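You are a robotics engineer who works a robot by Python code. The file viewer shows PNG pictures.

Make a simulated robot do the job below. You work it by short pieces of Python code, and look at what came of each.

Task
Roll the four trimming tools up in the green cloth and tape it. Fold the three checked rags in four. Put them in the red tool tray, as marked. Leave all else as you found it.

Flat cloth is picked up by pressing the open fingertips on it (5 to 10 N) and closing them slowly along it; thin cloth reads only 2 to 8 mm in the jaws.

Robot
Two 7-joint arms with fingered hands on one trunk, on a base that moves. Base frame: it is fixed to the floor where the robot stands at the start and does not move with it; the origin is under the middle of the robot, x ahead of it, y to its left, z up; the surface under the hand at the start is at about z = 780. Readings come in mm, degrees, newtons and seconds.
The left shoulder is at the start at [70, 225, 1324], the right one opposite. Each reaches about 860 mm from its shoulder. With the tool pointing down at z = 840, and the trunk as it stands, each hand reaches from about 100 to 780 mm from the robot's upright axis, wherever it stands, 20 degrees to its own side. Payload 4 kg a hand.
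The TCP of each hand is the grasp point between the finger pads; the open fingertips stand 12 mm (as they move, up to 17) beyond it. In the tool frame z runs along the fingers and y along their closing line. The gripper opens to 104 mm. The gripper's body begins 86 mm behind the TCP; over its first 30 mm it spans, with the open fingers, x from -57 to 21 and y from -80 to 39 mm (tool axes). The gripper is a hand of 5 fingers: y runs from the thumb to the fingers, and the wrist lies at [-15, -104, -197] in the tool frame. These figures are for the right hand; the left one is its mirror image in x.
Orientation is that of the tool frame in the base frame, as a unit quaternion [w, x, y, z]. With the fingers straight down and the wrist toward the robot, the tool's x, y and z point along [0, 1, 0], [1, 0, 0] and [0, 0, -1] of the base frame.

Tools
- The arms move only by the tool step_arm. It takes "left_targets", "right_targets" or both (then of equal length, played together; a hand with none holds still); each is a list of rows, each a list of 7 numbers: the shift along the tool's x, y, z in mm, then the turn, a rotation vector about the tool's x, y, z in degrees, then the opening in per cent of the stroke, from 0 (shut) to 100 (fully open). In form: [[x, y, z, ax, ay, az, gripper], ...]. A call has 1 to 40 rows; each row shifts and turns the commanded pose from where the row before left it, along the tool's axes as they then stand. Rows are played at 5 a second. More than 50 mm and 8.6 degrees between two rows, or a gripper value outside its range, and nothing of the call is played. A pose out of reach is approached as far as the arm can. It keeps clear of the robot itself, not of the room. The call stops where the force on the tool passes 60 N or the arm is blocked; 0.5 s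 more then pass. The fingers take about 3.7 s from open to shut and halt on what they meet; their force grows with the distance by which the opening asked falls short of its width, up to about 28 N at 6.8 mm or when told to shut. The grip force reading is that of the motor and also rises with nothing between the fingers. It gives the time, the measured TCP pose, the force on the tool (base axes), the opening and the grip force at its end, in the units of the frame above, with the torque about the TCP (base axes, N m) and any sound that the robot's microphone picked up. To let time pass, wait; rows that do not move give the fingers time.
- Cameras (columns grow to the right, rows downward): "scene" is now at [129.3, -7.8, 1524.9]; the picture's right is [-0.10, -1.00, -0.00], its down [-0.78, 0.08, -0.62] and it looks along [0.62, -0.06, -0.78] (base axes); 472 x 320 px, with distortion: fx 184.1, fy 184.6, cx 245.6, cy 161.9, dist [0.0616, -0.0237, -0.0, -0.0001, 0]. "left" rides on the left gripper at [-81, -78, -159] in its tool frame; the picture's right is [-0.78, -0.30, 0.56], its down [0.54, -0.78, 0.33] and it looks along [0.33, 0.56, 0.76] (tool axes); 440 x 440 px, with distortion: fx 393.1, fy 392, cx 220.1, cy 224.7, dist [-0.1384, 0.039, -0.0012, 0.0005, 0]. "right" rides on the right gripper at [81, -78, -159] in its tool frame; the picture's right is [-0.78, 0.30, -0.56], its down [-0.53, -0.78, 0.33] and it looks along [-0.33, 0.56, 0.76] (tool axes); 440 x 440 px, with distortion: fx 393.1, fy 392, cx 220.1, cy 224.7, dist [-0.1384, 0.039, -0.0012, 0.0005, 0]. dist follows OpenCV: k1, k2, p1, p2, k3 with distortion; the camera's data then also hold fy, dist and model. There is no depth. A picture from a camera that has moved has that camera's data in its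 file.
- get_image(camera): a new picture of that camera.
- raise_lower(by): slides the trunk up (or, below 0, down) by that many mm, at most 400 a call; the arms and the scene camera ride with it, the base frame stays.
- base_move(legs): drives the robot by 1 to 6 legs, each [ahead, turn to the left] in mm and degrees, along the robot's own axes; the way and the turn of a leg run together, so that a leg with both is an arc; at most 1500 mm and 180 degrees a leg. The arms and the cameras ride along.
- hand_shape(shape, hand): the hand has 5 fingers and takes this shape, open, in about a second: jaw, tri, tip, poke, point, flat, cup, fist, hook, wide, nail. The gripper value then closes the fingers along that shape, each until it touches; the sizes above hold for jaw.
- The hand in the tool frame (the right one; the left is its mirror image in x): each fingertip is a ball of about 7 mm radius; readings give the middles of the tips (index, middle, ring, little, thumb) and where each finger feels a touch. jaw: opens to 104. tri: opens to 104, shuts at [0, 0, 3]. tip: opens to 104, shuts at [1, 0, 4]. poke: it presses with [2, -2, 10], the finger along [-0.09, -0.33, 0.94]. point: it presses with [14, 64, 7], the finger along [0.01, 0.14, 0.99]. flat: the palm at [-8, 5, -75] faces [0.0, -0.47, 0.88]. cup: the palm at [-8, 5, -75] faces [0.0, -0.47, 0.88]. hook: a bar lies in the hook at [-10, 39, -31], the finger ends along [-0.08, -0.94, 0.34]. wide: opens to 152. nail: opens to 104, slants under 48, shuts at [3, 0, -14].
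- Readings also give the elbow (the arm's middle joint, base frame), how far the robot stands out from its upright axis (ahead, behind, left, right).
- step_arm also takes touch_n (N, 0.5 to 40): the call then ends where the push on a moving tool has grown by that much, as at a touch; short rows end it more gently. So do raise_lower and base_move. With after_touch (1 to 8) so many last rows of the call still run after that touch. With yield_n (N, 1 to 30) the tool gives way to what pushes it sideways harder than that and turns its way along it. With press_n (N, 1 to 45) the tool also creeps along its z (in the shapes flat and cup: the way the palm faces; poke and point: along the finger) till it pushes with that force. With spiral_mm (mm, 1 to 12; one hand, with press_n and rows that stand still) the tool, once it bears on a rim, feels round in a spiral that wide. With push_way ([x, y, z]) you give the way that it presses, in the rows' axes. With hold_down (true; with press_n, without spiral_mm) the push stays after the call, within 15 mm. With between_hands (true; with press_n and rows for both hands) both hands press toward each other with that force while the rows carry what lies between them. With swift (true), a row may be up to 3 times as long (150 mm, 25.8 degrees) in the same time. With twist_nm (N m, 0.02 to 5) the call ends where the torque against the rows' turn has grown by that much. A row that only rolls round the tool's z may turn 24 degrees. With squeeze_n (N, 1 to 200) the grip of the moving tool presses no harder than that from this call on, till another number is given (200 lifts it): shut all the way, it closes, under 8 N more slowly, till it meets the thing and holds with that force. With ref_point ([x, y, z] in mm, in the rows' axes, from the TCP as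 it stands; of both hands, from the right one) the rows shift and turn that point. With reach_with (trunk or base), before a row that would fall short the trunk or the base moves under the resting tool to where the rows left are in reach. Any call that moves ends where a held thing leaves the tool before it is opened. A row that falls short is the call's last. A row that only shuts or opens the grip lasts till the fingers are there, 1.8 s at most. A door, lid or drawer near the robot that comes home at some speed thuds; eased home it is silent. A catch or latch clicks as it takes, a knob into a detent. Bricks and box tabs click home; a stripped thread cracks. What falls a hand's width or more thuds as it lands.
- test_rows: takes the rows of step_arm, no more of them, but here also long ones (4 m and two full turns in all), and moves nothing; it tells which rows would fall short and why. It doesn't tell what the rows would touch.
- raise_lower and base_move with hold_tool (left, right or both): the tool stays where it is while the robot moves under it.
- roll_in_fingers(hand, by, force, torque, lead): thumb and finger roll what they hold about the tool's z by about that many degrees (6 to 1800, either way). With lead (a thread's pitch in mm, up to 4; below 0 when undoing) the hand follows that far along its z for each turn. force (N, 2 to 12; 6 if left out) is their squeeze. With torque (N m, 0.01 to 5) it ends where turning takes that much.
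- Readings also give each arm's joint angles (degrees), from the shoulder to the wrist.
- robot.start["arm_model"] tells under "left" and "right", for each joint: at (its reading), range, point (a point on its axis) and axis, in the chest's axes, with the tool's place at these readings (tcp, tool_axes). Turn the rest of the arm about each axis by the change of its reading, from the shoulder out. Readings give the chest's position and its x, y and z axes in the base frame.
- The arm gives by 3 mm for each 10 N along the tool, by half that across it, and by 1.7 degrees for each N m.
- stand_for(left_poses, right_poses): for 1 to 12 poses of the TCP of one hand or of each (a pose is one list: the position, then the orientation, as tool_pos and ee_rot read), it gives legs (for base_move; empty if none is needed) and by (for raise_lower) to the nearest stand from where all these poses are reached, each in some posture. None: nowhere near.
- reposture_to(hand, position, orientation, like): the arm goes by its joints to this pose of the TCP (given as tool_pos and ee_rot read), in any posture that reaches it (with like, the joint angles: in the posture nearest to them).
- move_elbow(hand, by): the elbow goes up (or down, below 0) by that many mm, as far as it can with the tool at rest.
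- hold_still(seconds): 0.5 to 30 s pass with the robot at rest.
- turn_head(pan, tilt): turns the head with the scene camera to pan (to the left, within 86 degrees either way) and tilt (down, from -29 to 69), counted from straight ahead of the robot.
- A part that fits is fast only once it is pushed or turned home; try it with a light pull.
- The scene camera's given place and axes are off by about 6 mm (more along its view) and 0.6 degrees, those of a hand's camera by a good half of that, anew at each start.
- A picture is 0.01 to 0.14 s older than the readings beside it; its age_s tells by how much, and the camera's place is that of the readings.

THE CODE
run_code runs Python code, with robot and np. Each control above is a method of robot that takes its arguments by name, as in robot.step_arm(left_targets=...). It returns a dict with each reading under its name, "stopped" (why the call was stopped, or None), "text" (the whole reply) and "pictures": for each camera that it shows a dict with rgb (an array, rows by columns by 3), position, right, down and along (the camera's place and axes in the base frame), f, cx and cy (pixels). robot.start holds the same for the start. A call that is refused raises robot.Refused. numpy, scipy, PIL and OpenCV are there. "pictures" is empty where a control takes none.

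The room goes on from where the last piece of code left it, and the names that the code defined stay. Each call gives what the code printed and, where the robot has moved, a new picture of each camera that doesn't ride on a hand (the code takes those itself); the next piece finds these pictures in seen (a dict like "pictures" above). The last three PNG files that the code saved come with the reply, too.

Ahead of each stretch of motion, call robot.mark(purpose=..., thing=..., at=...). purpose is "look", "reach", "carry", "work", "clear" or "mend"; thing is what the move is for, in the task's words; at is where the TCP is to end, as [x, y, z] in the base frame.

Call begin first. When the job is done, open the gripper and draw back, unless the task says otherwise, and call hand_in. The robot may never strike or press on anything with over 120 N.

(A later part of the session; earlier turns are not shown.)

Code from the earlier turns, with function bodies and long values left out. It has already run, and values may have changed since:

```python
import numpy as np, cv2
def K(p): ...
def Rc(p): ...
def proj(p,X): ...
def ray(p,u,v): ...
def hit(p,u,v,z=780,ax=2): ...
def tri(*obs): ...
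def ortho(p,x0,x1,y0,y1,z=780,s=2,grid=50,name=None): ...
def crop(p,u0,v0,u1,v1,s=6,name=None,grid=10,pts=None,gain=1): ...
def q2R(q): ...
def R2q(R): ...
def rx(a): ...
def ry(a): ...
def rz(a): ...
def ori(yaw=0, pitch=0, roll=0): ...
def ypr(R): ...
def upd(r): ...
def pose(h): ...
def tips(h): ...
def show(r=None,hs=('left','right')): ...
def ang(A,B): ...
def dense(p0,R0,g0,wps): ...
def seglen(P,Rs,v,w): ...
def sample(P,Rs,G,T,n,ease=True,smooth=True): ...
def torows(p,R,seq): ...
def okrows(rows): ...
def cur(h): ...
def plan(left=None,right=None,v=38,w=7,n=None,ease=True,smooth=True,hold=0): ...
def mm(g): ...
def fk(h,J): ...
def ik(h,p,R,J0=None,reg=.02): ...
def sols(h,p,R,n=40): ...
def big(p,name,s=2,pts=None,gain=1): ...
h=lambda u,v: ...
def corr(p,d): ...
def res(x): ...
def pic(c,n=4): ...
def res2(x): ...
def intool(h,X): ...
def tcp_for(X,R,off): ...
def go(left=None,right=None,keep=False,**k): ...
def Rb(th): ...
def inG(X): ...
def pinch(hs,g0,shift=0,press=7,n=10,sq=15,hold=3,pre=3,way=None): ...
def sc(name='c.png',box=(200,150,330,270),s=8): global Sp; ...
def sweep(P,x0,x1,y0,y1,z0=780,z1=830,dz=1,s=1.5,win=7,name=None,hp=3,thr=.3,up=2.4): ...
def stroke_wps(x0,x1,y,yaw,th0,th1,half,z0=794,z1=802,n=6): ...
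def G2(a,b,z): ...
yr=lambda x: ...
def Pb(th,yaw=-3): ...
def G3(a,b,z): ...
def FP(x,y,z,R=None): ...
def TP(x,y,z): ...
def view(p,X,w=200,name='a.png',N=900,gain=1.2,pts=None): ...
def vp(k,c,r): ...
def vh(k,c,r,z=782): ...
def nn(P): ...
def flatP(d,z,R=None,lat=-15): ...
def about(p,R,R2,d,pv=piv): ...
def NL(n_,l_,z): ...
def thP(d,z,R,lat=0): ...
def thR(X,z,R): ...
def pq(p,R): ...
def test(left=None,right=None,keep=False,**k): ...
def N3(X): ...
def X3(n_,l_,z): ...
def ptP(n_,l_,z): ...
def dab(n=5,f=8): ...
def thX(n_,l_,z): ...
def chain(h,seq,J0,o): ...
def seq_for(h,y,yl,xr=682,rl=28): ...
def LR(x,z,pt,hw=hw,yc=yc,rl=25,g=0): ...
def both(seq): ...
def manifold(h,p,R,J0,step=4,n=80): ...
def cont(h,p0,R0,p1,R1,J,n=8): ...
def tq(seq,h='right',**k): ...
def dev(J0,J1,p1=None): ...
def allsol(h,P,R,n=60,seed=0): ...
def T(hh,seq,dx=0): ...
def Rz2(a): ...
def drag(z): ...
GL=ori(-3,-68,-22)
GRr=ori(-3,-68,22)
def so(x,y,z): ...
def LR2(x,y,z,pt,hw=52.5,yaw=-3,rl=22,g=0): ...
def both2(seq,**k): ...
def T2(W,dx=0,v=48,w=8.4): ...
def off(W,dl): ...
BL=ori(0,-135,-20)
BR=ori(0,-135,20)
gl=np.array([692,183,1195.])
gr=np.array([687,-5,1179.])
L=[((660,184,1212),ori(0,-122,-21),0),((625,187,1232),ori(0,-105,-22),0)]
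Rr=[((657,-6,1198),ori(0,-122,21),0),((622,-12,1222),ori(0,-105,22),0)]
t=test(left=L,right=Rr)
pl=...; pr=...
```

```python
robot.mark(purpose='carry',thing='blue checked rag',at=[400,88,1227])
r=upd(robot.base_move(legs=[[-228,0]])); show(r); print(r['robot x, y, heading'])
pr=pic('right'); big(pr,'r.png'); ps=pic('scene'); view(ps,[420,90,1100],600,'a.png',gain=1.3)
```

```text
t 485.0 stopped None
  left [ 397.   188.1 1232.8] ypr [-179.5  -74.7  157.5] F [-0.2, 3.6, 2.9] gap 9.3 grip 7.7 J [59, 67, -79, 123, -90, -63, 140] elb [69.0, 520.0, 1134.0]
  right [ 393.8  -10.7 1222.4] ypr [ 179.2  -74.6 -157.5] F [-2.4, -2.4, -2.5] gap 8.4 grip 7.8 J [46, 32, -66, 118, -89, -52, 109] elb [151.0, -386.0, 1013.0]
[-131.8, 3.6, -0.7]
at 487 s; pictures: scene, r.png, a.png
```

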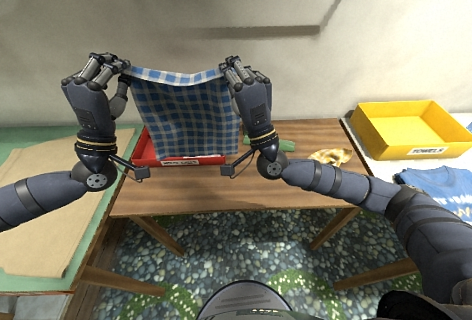

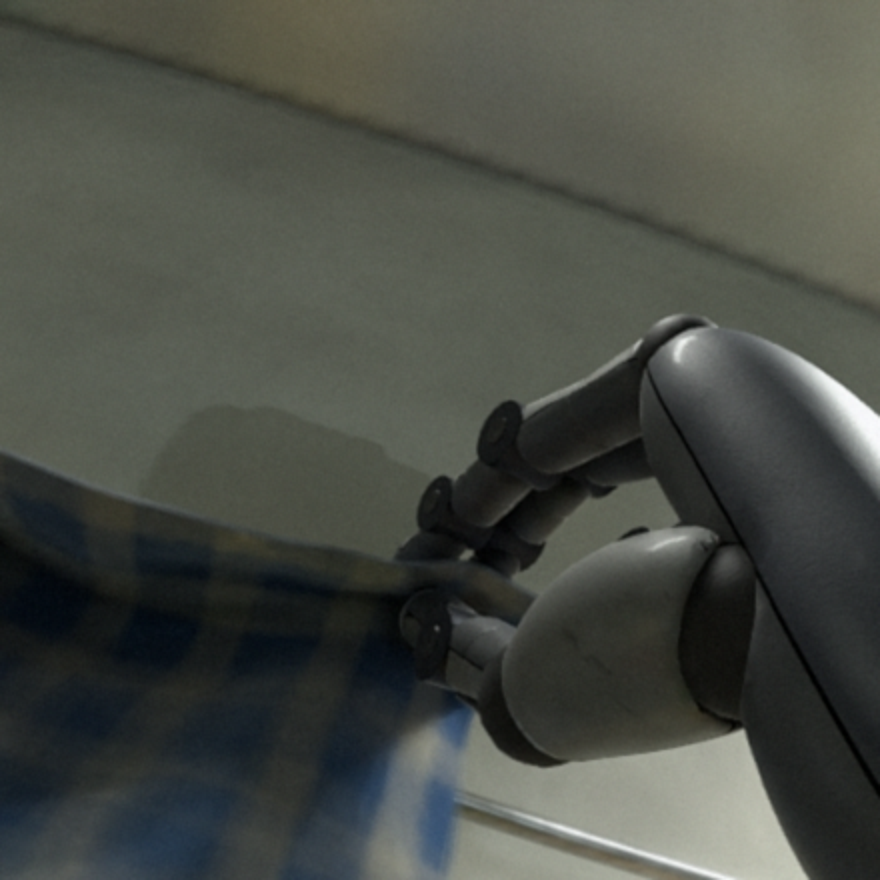

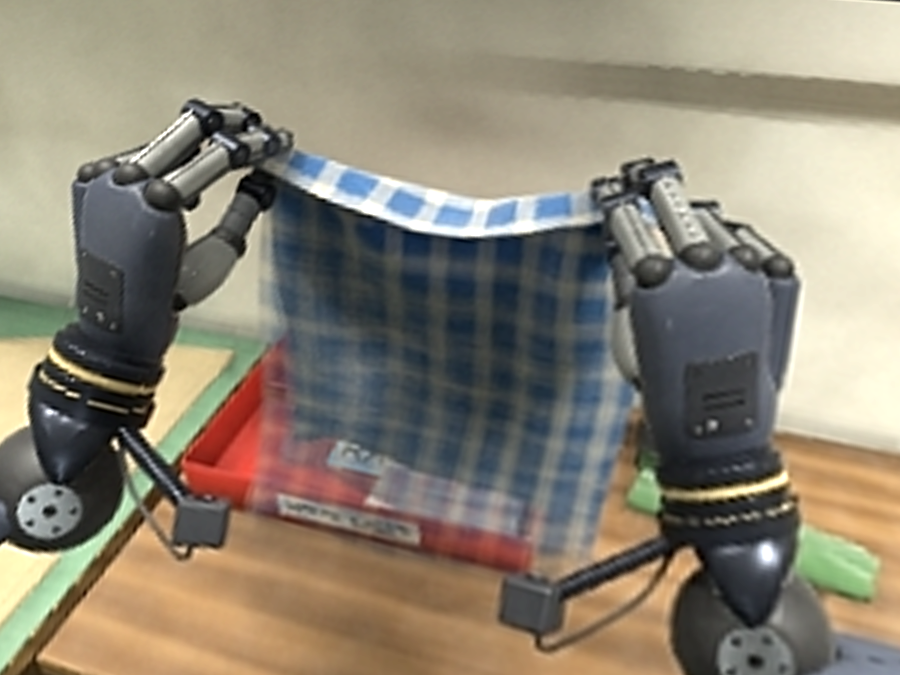

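```python
W=both2([(390,-10,1190,-80),(348,-132,1108,-54)],hw=104,yaw=-2,rl=24)
W['left'][0]=(W['left'][0][0]+[0,-3,4],)+W['left'][0][1:]
T2(dict(left=W['left']+both2([(380,-132,1060,-49),(505,-132,930,-42),(380,-132,807,-47)],hw=104,yaw=-2,rl=24)['left'],right=W['right']+both2([(380,-132,1060,-49),(505,-132,930,-42),(380,-132,807,-47)],hw=104,yaw=-2,rl=24)['right']))
t=test(**W)
if 'every row' in t['text']:
    robot.mark(purpose='carry',thing='blue checked rag',at=[348,-132,1108])
    r=go(**W,v=26,w=5)
    ps=pic('scene'); view(ps,[355,-130,900],560,'a.png',gain=1.3); pr=pic('right'); big(pr,'r.png')
```

```text
0 21 ['every row is in reach']
10 rows: every row is in reach
left fingertips at the last pose, as now bent (base frame): [[356.0, -37.0, 1114.0], [362.0, -21.0, 1111.0], [311.0, 23.0, 1133.0], [311.0, 36.0, 1133.0], [349.0, -29.0, 1104.0]]
right fingertips at the last pose, as now bent (base frame): [[350.0, -228.0, 1114.0], [355.0, -243.0, 1112.0], [301.0, -284.0, 1133.0], [299.0, -297.0, 1132.0], [344.0, -235.0, 1104.0]]
t 493.0 stopped None
  left [ 352.   -28.4 1107. ] ypr [ -2.5 -53.7 -23.6] F [-0.1, 2.3, 1.9] gap 9.1 grip 7.7 J [63, 31, -84, 136, -24, -81, 93] elb [201.0, 376.0, 1074.0]
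  right [ 345.  -236.2 1107.5] ypr [ -1.9 -54.1  24.1] F [-2.6, -2.2, -2.1] gap 8.2 grip 7.7 J [31, 92, -54, 143, -40, -41, 130] elb [-50.0, -555.0, 1207.0]
at 495 s; pictures: scene, a.png, r.png
```

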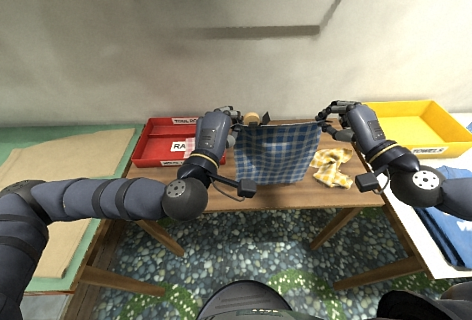

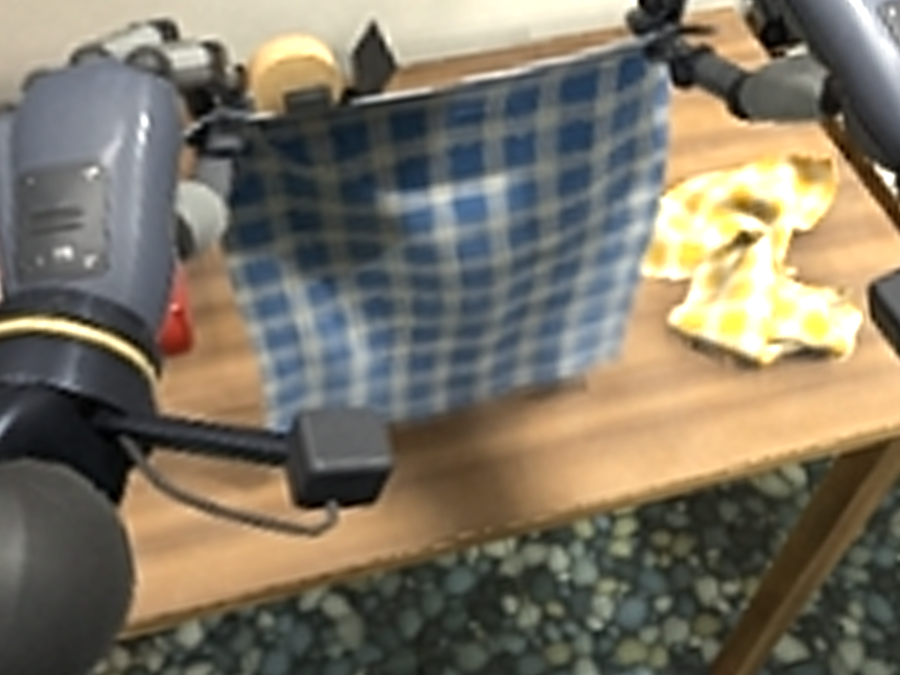

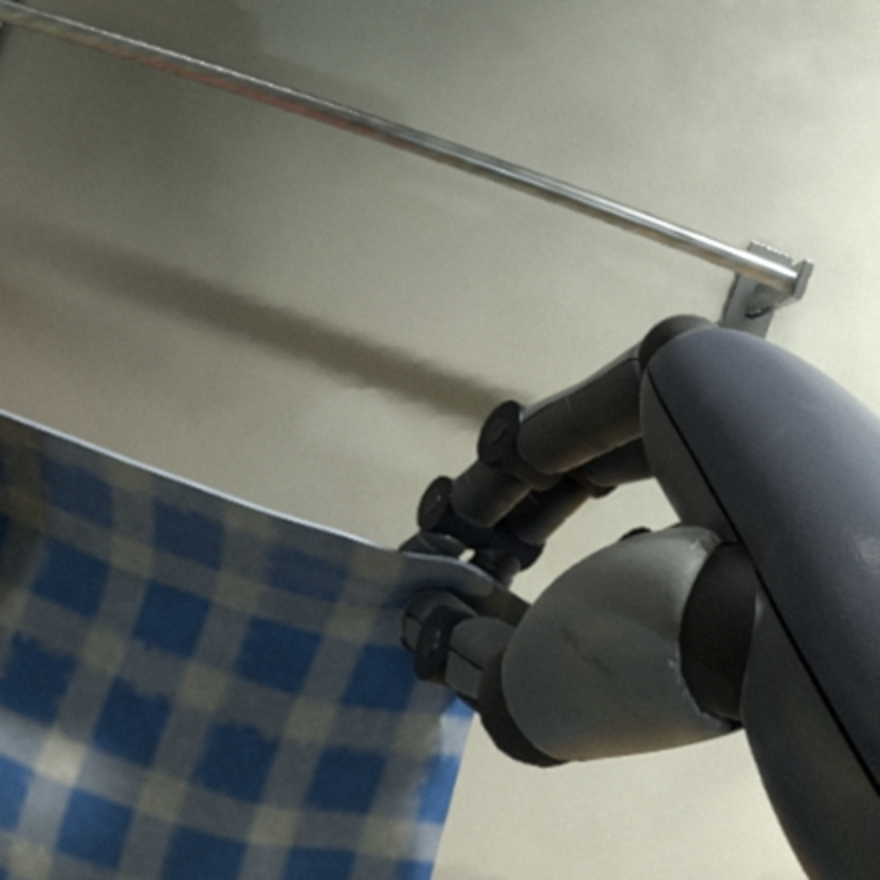

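```python
ps=pic('scene'); view(ps,[355,-130,900],560,'a.png',gain=1.3)
for z in(795,805,815,825): print(z,vh('a',272,432,z),vh('a',620,358,z),vh('a',480,403,z))
print(vh('a',585,385,781))
```

```text
795 [390.8 -10.5 795. ] [ 369.7 -268.5  795. ] [ 366.1 -156.9  795. ]
805 [384.3 -10.4 805. ] [ 363.6 -264.2  805. ] [ 360.1 -154.5  805. ]
815 [377.9 -10.4 815. ] [ 357.5 -259.9  815. ] [ 354.1 -152.   815. ]
825 [371.5 -10.3 825. ] [ 351.4 -255.6  825. ] [ 348.  -149.6  825. ]
[ 364.1 -239.5  781. ]
at 495 s; pictures: a.png
```

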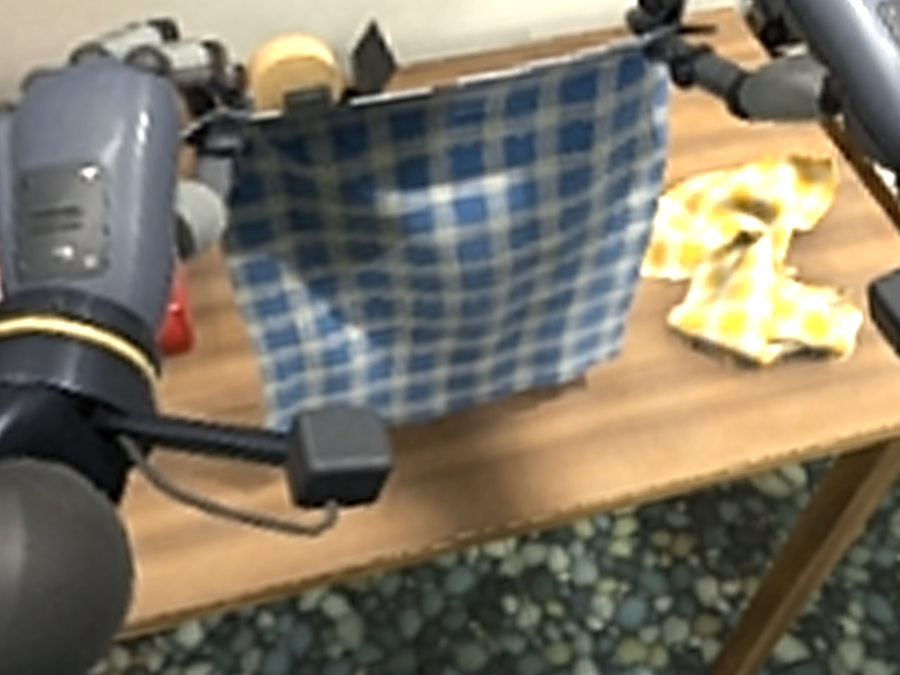

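```python
robot.mark(purpose='work',thing='blue checked rag',at=[505,-132,930])
W=both2([(349,-132,1085,-52),(380,-132,1056,-50),(445,-132,992,-46),(505,-132,930,-42)],hw=103.5,yaw=-2,rl=24); r=go(**W,v=22)
ps=pic('scene'); ortho(ps,280,600,-330,70,z=783,s=2.5,name='o.png'); view(ps,[430,-130,820],520,'a.png')
```

```text
t 498.0 stopped None
  left [509.7 -28.9 930.6] ypr [ -1.6 -42.3 -24.3] F [-1.1, 0.5, 1.1] gap 9.1 grip 8.0 J [57, 26, -86, 94, -27, -48, 112] elb [195.0, 352.0, 1043.0]
  right [ 501.  -236.1  929.5] ypr [ -2.  -42.   23.7] F [-3.2, -0.9, -2.3] gap 8.2 grip 8.1 J [37, 58, -60, 101, -37, -22, 120] elb [57.0, -497.0, 1063.0]
at 498 s; pictures: scene, o.png, a.png
```

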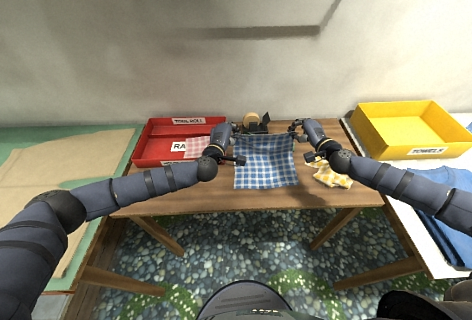

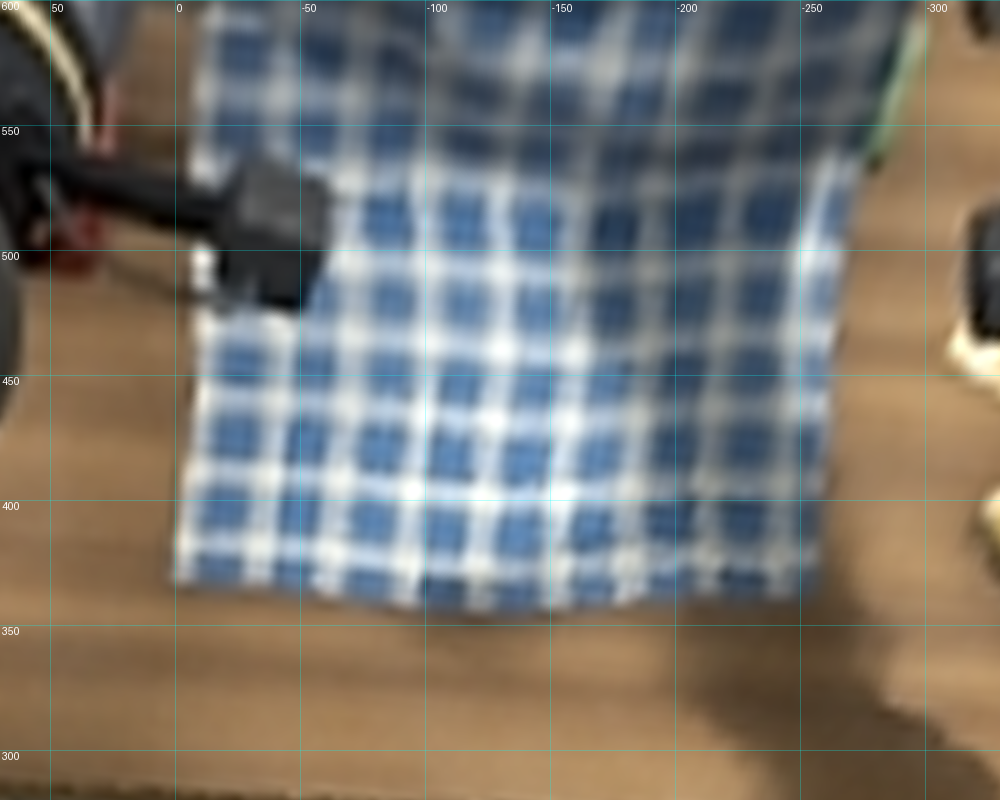

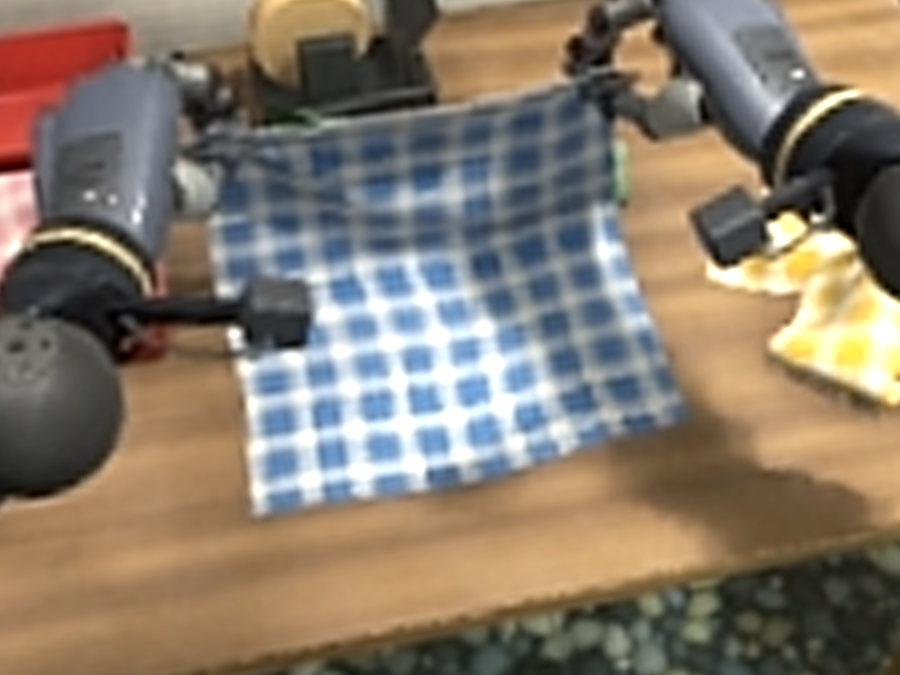

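```python
L=[((465,-28,897),ori(-1,-44,-24),0),((417,-27,840),ori(-1,-46,-24),0),((394,-26,806),ori(-1,-47,-24),0)]
Rr=[((458,-234,897),ori(-1,-44,24),0),((411,-233,840),ori(-1,-46,24),0),((389,-232,806),ori(-1,-47,24),0)]
t=test(left=L,right=Rr)
if 'every row' in t['text']:
    r=go(left=L,right=Rr,v=20)
    ps=pic('scene',8); view(ps,[400,-130,800],380,'a.png')
    pl=pic('left'); big(pl,'l.png',gain=1.2); pr=pic('right'); big(pr,'r.png',gain=1.3)
```

```text
7 rows: every row is in reach
left fingertips at the last pose, as now bent (base frame): [[398.0, -34.0, 813.0], [403.0, -18.0, 809.0], [354.0, 25.0, 837.0], [355.0, 38.0, 837.0], [390.0, -26.0, 803.0]]
right fingertips at the last pose, as now bent (base frame): [[394.0, -223.0, 813.0], [398.0, -238.0, 809.0], [349.0, -280.0, 837.0], [347.0, -294.0, 836.0], [386.0, -230.0, 804.0]]
t 500.8 stopped None
  left [393.1 -26.  806.5] ypr [ -1.1 -46.6 -24.2] F [0.8, 1.6, 1.0] gap 9.1 grip 8.3 J [38, 26, -92, 94, -58, -58, 126] elb [125.0, 352.0, 965.0]
  right [ 388.8 -231.1  806.6] ypr [ -1.2 -47.   24. ] F [-3.0, -1.8, -0.9] gap 8.2 grip 8.4 J [7, 54, -52, 99, -92, -32, 157] elb [-25.0, -484.0, 1005.0]
at 501 s; pictures: scene, a.png, l.png, r.png
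```

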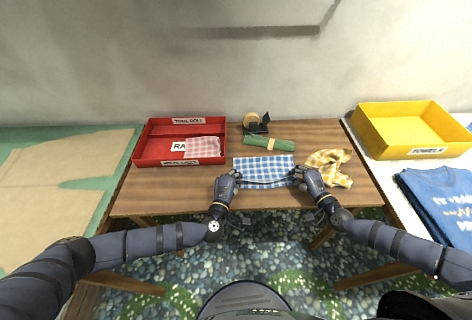

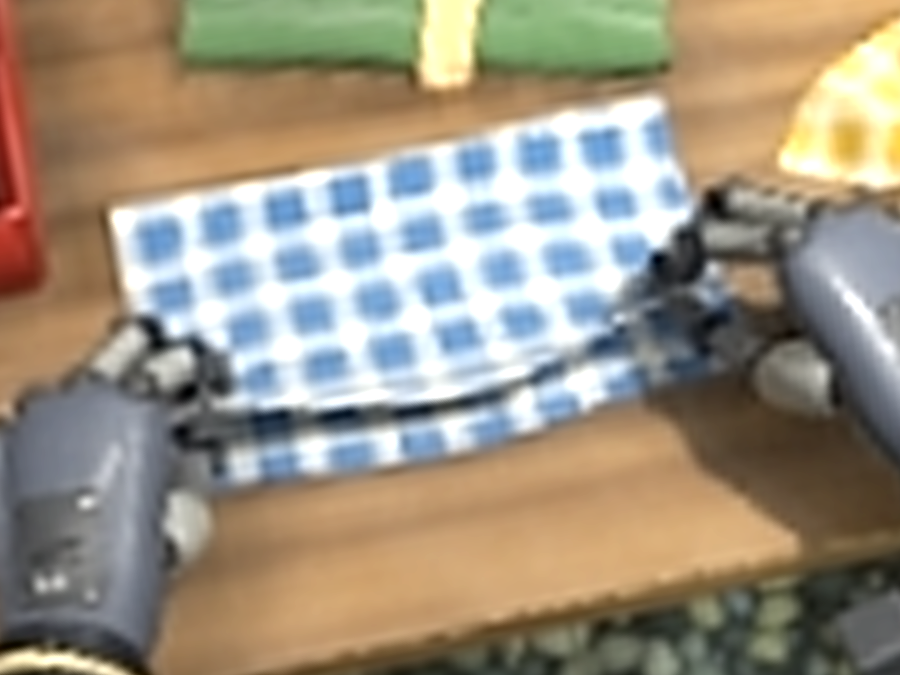

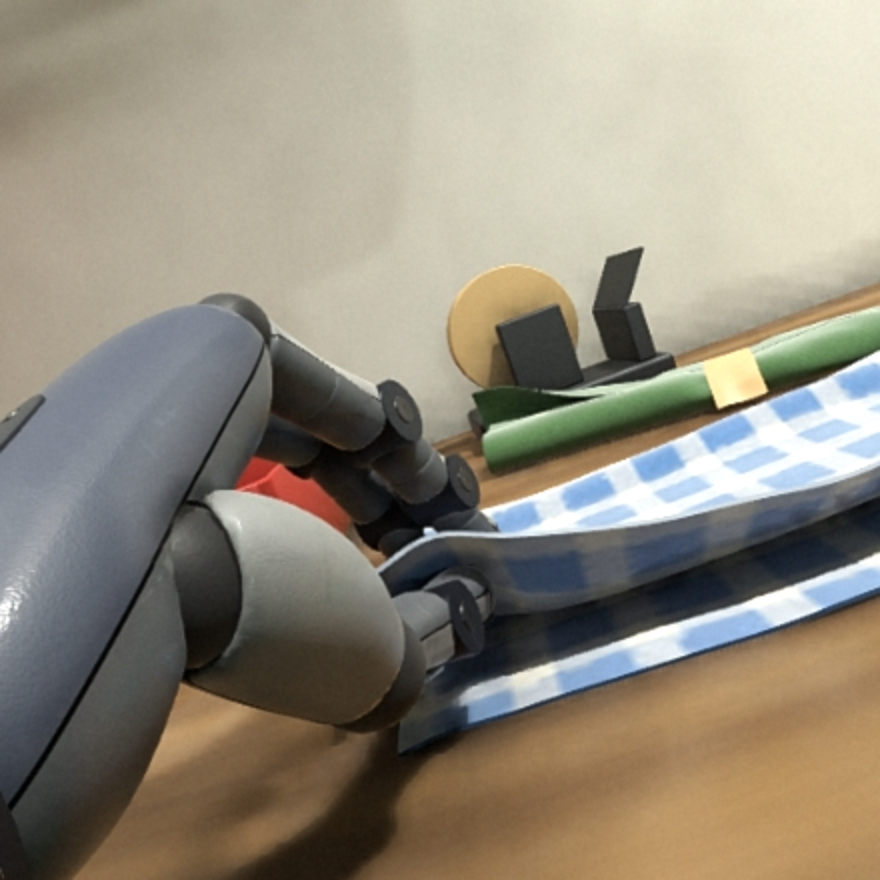

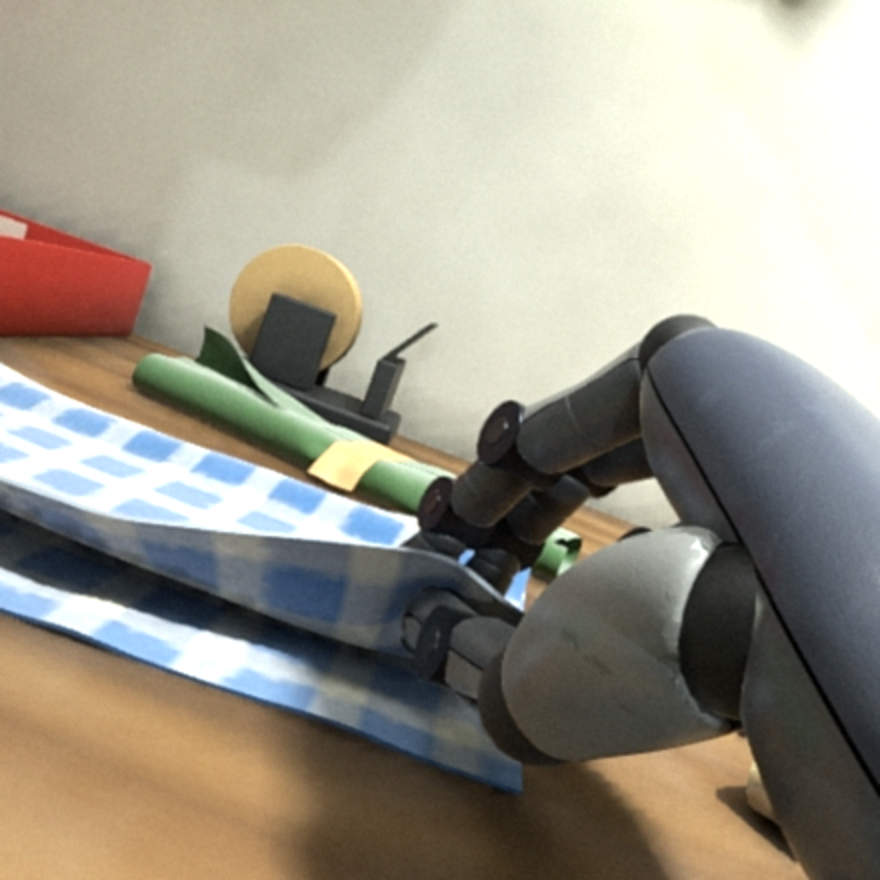

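```python
robot.mark(purpose='clear',thing='blue checked rag',at=[330,-130,850])
RL=ori(-1,-47,-24); RR=ori(-1,-47,24)
pL=np.array([394,-26,804.]); pR=np.array([388,-232,804.])
r=go(left=[(pL+RL[:,1]*10,RL,24)],right=[(pR+RR[:,1]*10,RR,24)],n=5,ease=False,quiet=True)
L=[(pL+RL[:,1]*10+[-36,4,3],RL,24),((320,-15,835),ori(-2,-48,-24),32),((255,-25,845),ori(-3,-56,-23),45),((205,-45,830),ori(-3,-62,-22),55)]
Rr=[(pR+RR[:,1]*10+[-36,-4,3],RR,24),((335,-245,845),ori(6,-38,20),32),((385,-225,875),ori(28,-16,9),40),((440,-195,850),ori(48,.5,0),45)]
t=test(left=L,right=Rr)
if 'every row' in t['text']:
    r=go(left=L,right=Rr,v=22)
    ps=pic('scene'); ortho(ps,260,600,-330,70,z=786,s=2.5,name='o.png')
    pl=pic('left'); big(pl,'l.png'); pr=pic('right'); big(pr,'r.png')
```

```text
13 rows: every row is in reach
left fingertips at the last pose, as now bent (base frame): [[214.0, -56.0, 846.0], [221.0, -40.0, 843.0], [167.0, 0.0, 843.0], [165.0, 13.0, 842.0], [198.0, -47.0, 810.0]]
right fingertips at the last pose, as now bent (base frame): [[448.0, -175.0, 846.0], [460.0, -187.0, 846.0], [455.0, -217.0, 907.0], [463.0, -226.0, 913.0], [427.0, -210.0, 848.0]]
t 506.1 stopped None
  left [205.5 -46.5 829.1] ypr [ -3.4 -62.3 -20.9] F [0.0, 3.5, 2.2] gap 56.2 grip 0.1 J [22, 24, -105, 103, -87, -83, 116] elb [50.0, 341.0, 918.0]
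  right [ 440.1 -195.3  850.2] ypr [48.1  0.4  0.2] F [-1.3, 0.0, -1.0] gap 46.2 grip 0.1 J [97, 44, -129, 91, 103, -19, -11] elb [183.0, -445.0, 1223.0]
at 506 s; pictures: scene, o.png, l.png, r.png
```

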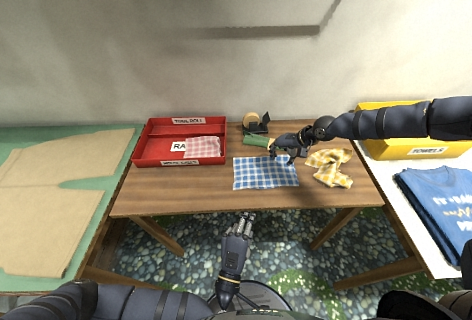

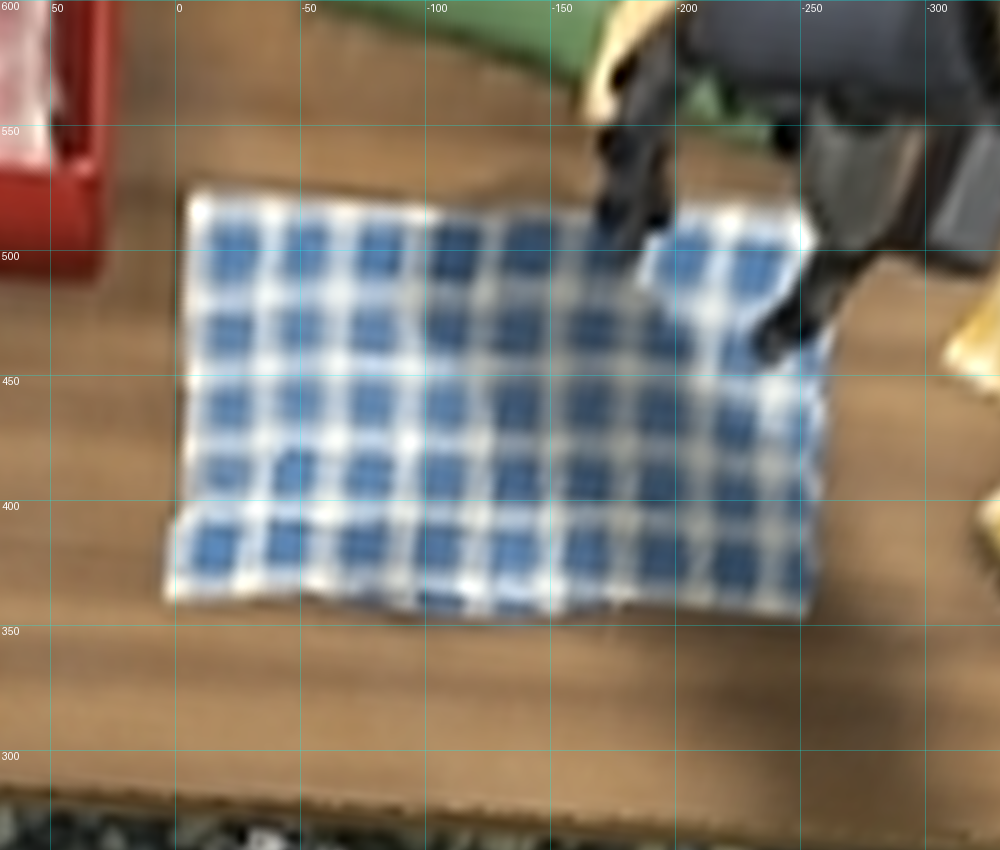

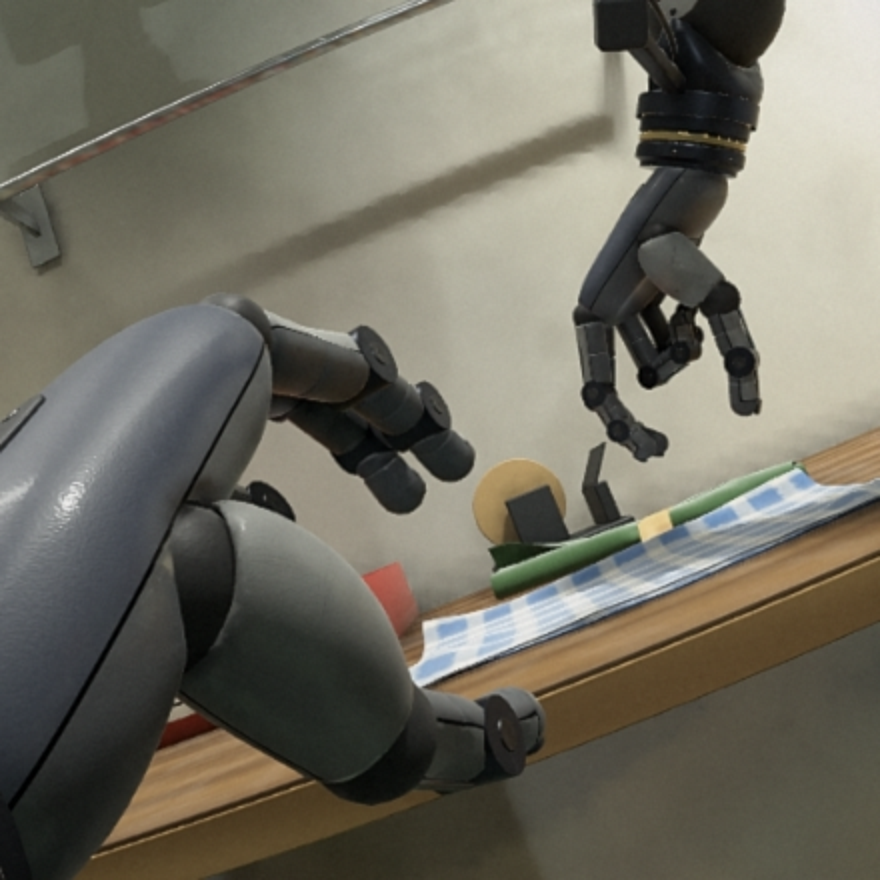

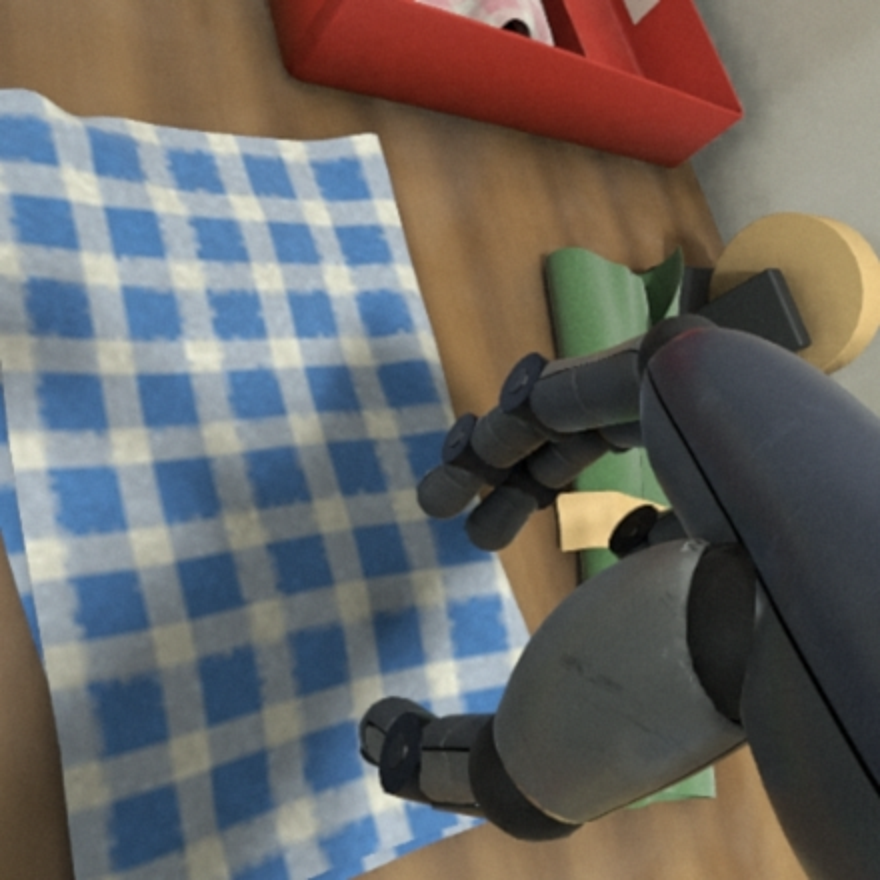

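```python
H0=np.array([441,-184.]); C0=np.array([437,-131.]); H1=np.array([321,-139.]); A=-91; Y0=52
C1=H1-Rz2(A)@(H0-C0)
def drag(z): return [(np.r_[C0*(1-t)+C1*t+Rz2(A*t)@(H0-C0),z],ori(Y0+A*t,0.5,0),45) for t in(.25,.5,.75,1)]
t=test(right=[((*H0,792),ori(Y0,.5,0),45)]+drag(792))
if 'every row' in t['text']:
    robot.mark(purpose='reach',thing='blue checked rag',at=[*H0,793])
    r=go(right=[((*H0,801),ori(Y0,.5,0),45)],quiet=True)
    r=go(right=[((*H0,788),ori(Y0,.5,0),45)],n=4,ease=False,touch_n=5)
    robot.mark(purpose='work',thing='blue checked rag',at=[*H1,792])
    r=go(right=drag(pose('right')[0][2]),n=20,press_n=7)
    ps=pic('scene'); ortho(ps,200,600,-330,70,z=785,s=2.3,name='o.png'); pr=pic('right'); big(pr,'r.png'); pl=pic('left'); big(pl,'l.png')
```

```text
17 rows: every row is in reach
right fingertips at the last pose, as now bent (base frame): [[350.0, -151.0, 787.0], [340.0, -164.0, 787.0], [300.0, -154.0, 847.0], [293.0, -162.0, 854.0], [297.0, -119.0, 789.0]]
t 508.3 stopped stopped in row 4 (right hand): the force on the tool changed by as much as was asked; the commanded pose now lies on the row's line, as far along as the tool got
  right [ 441.4 -183.5  794.2] ypr [51.7  0.5  0.1] F [-1.5, -1.2, 0.7] gap 46.4 grip 0.1 J [85, 42, -122, 84, 105, -19, -22] elb [191.0, -433.0, 1170.0]
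t 512.8 stopped None
  right [ 321.8 -140.5  793.6] ypr [-39.1   0.1   0. ] F [1.0, -2.0, 8.0] gap 46.7 grip 0.0 J [57, 33, -93, 113, 24, -102, 121] elb [176.0, -388.0, 1044.0]
at 513 s; pictures: scene, o.png, r.png, l.png
```

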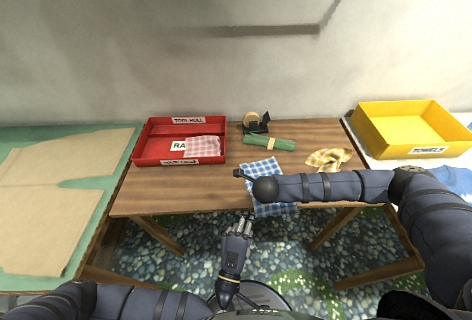

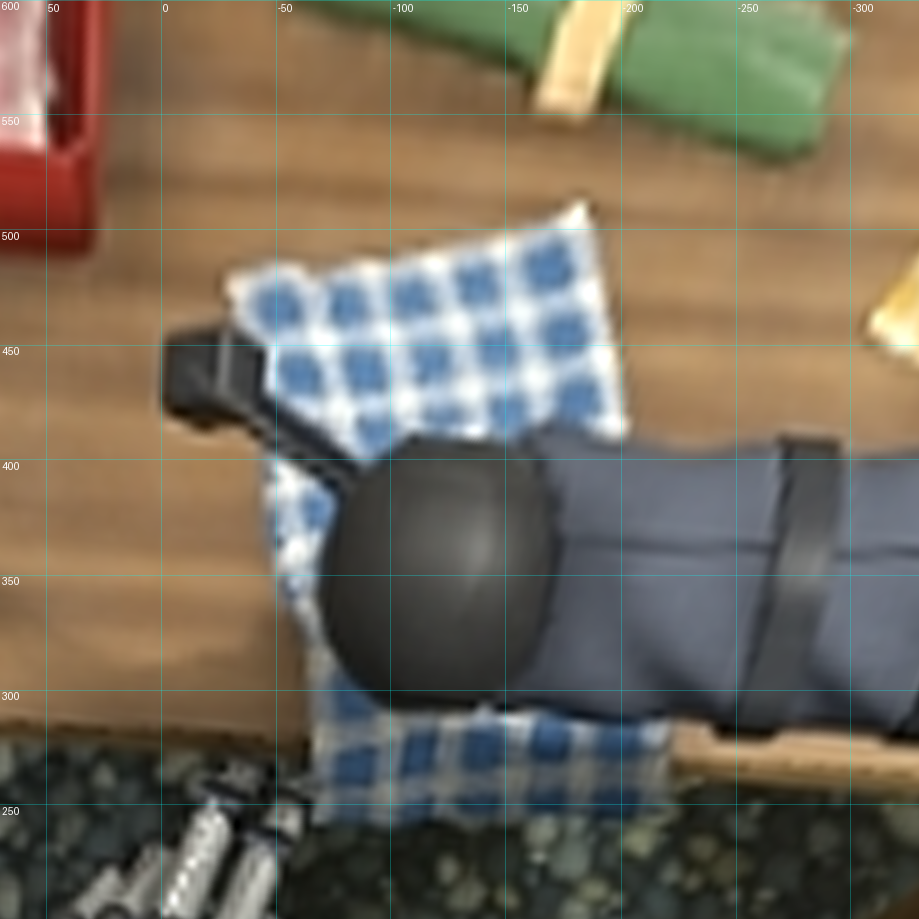

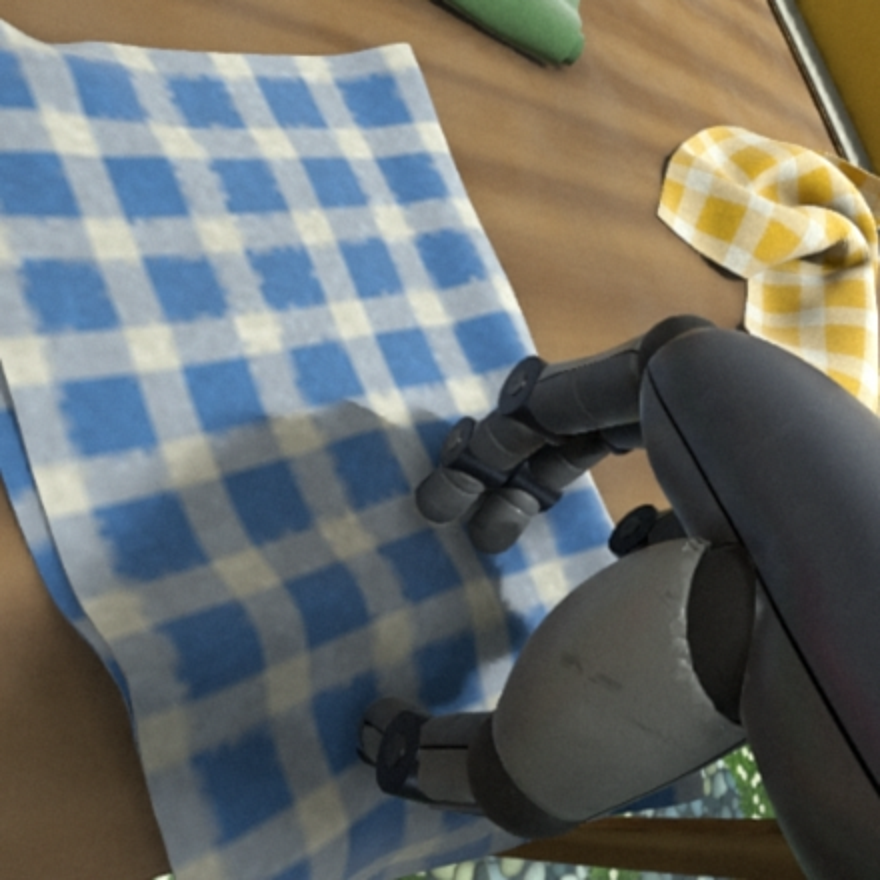

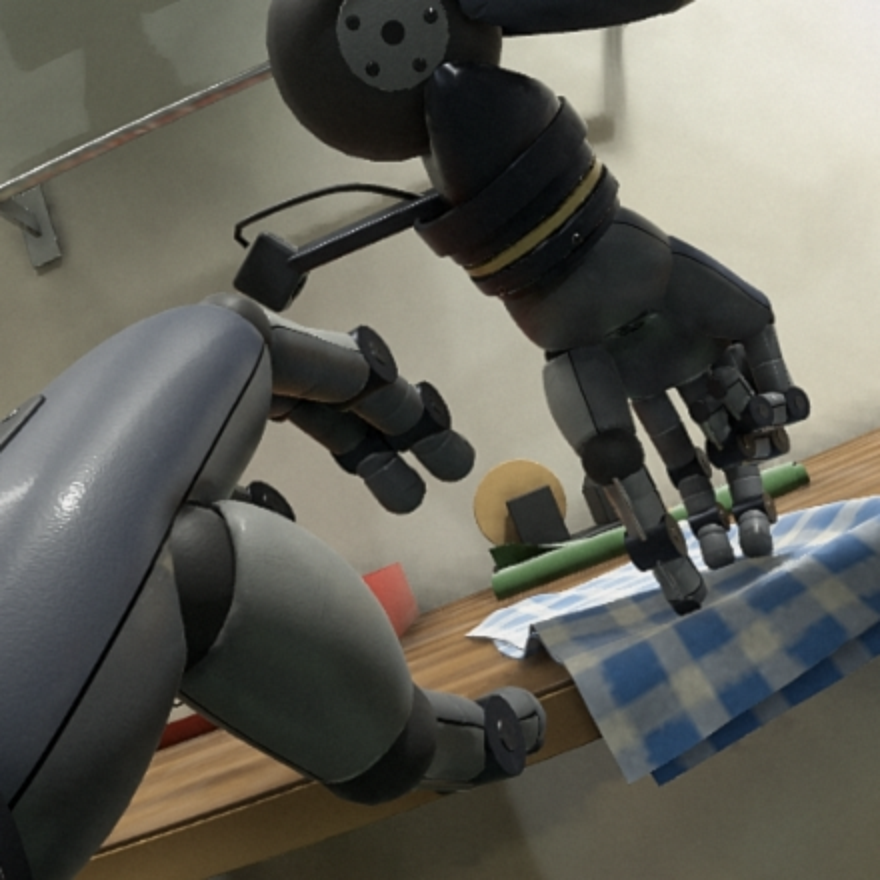

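```python
L=[((203,-72,800),ori(-3,-65,-22),66),((218,-90,766),GL,75)]
Rr=[((315,-152,825),ori(-32,-5,3),50),((255,-198,848),ori(-14,-35,14),60),((205,-214,818),ori(-3,-62,22),70),((215,-208,779),GRr,75)]
t=test(left=L,right=Rr)
if 'every row' in t['text']:
    robot.mark(purpose='reach',thing='blue checked rag',at=[264,-148,782])
    r=go(left=L,right=Rr)
    ps=pic('scene',8); ortho(ps,200,600,-330,70,z=780,s=2.3,name='o.png'); pr=pic('right'); big(pr,'r.png',gain=1.3); pl=pic('left'); big(pl,'l.png',gain=1.3)
```

```text
15 rows: every row is in reach
left fingertips at the last pose, as now bent (base frame): [[231.0, -101.0, 798.0], [238.0, -85.0, 796.0], [179.0, -44.0, 775.0], [177.0, -30.0, 774.0], [207.0, -91.0, 731.0]]
right fingertips at the last pose, as now bent (base frame): [[226.0, -199.0, 803.0], [231.0, -216.0, 801.0], [171.0, -250.0, 785.0], [167.0, -263.0, 785.0], [204.0, -207.0, 745.0]]
t 517.0 stopped None
  left [218.  -90.3 766.2] ypr [ -3.  -68.2 -22.2] F [0.3, 1.6, 1.4] gap 76.6 grip 0.1 J [20, 12, -105, 78, -93, -85, 129] elb [46.0, 274.0, 895.0]
  right [ 213.9 -208.8  776.3] ypr [ -3.  -67.6  22.2] F [-2.6, -3.0, -2.0] gap 79.0 grip 0.1 J [28, 50, -118, 94, -95, -99, 149] elb [34.0, -465.0, 999.0]
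at 517 s; pictures: scene, o.png, r.png, l.png
```

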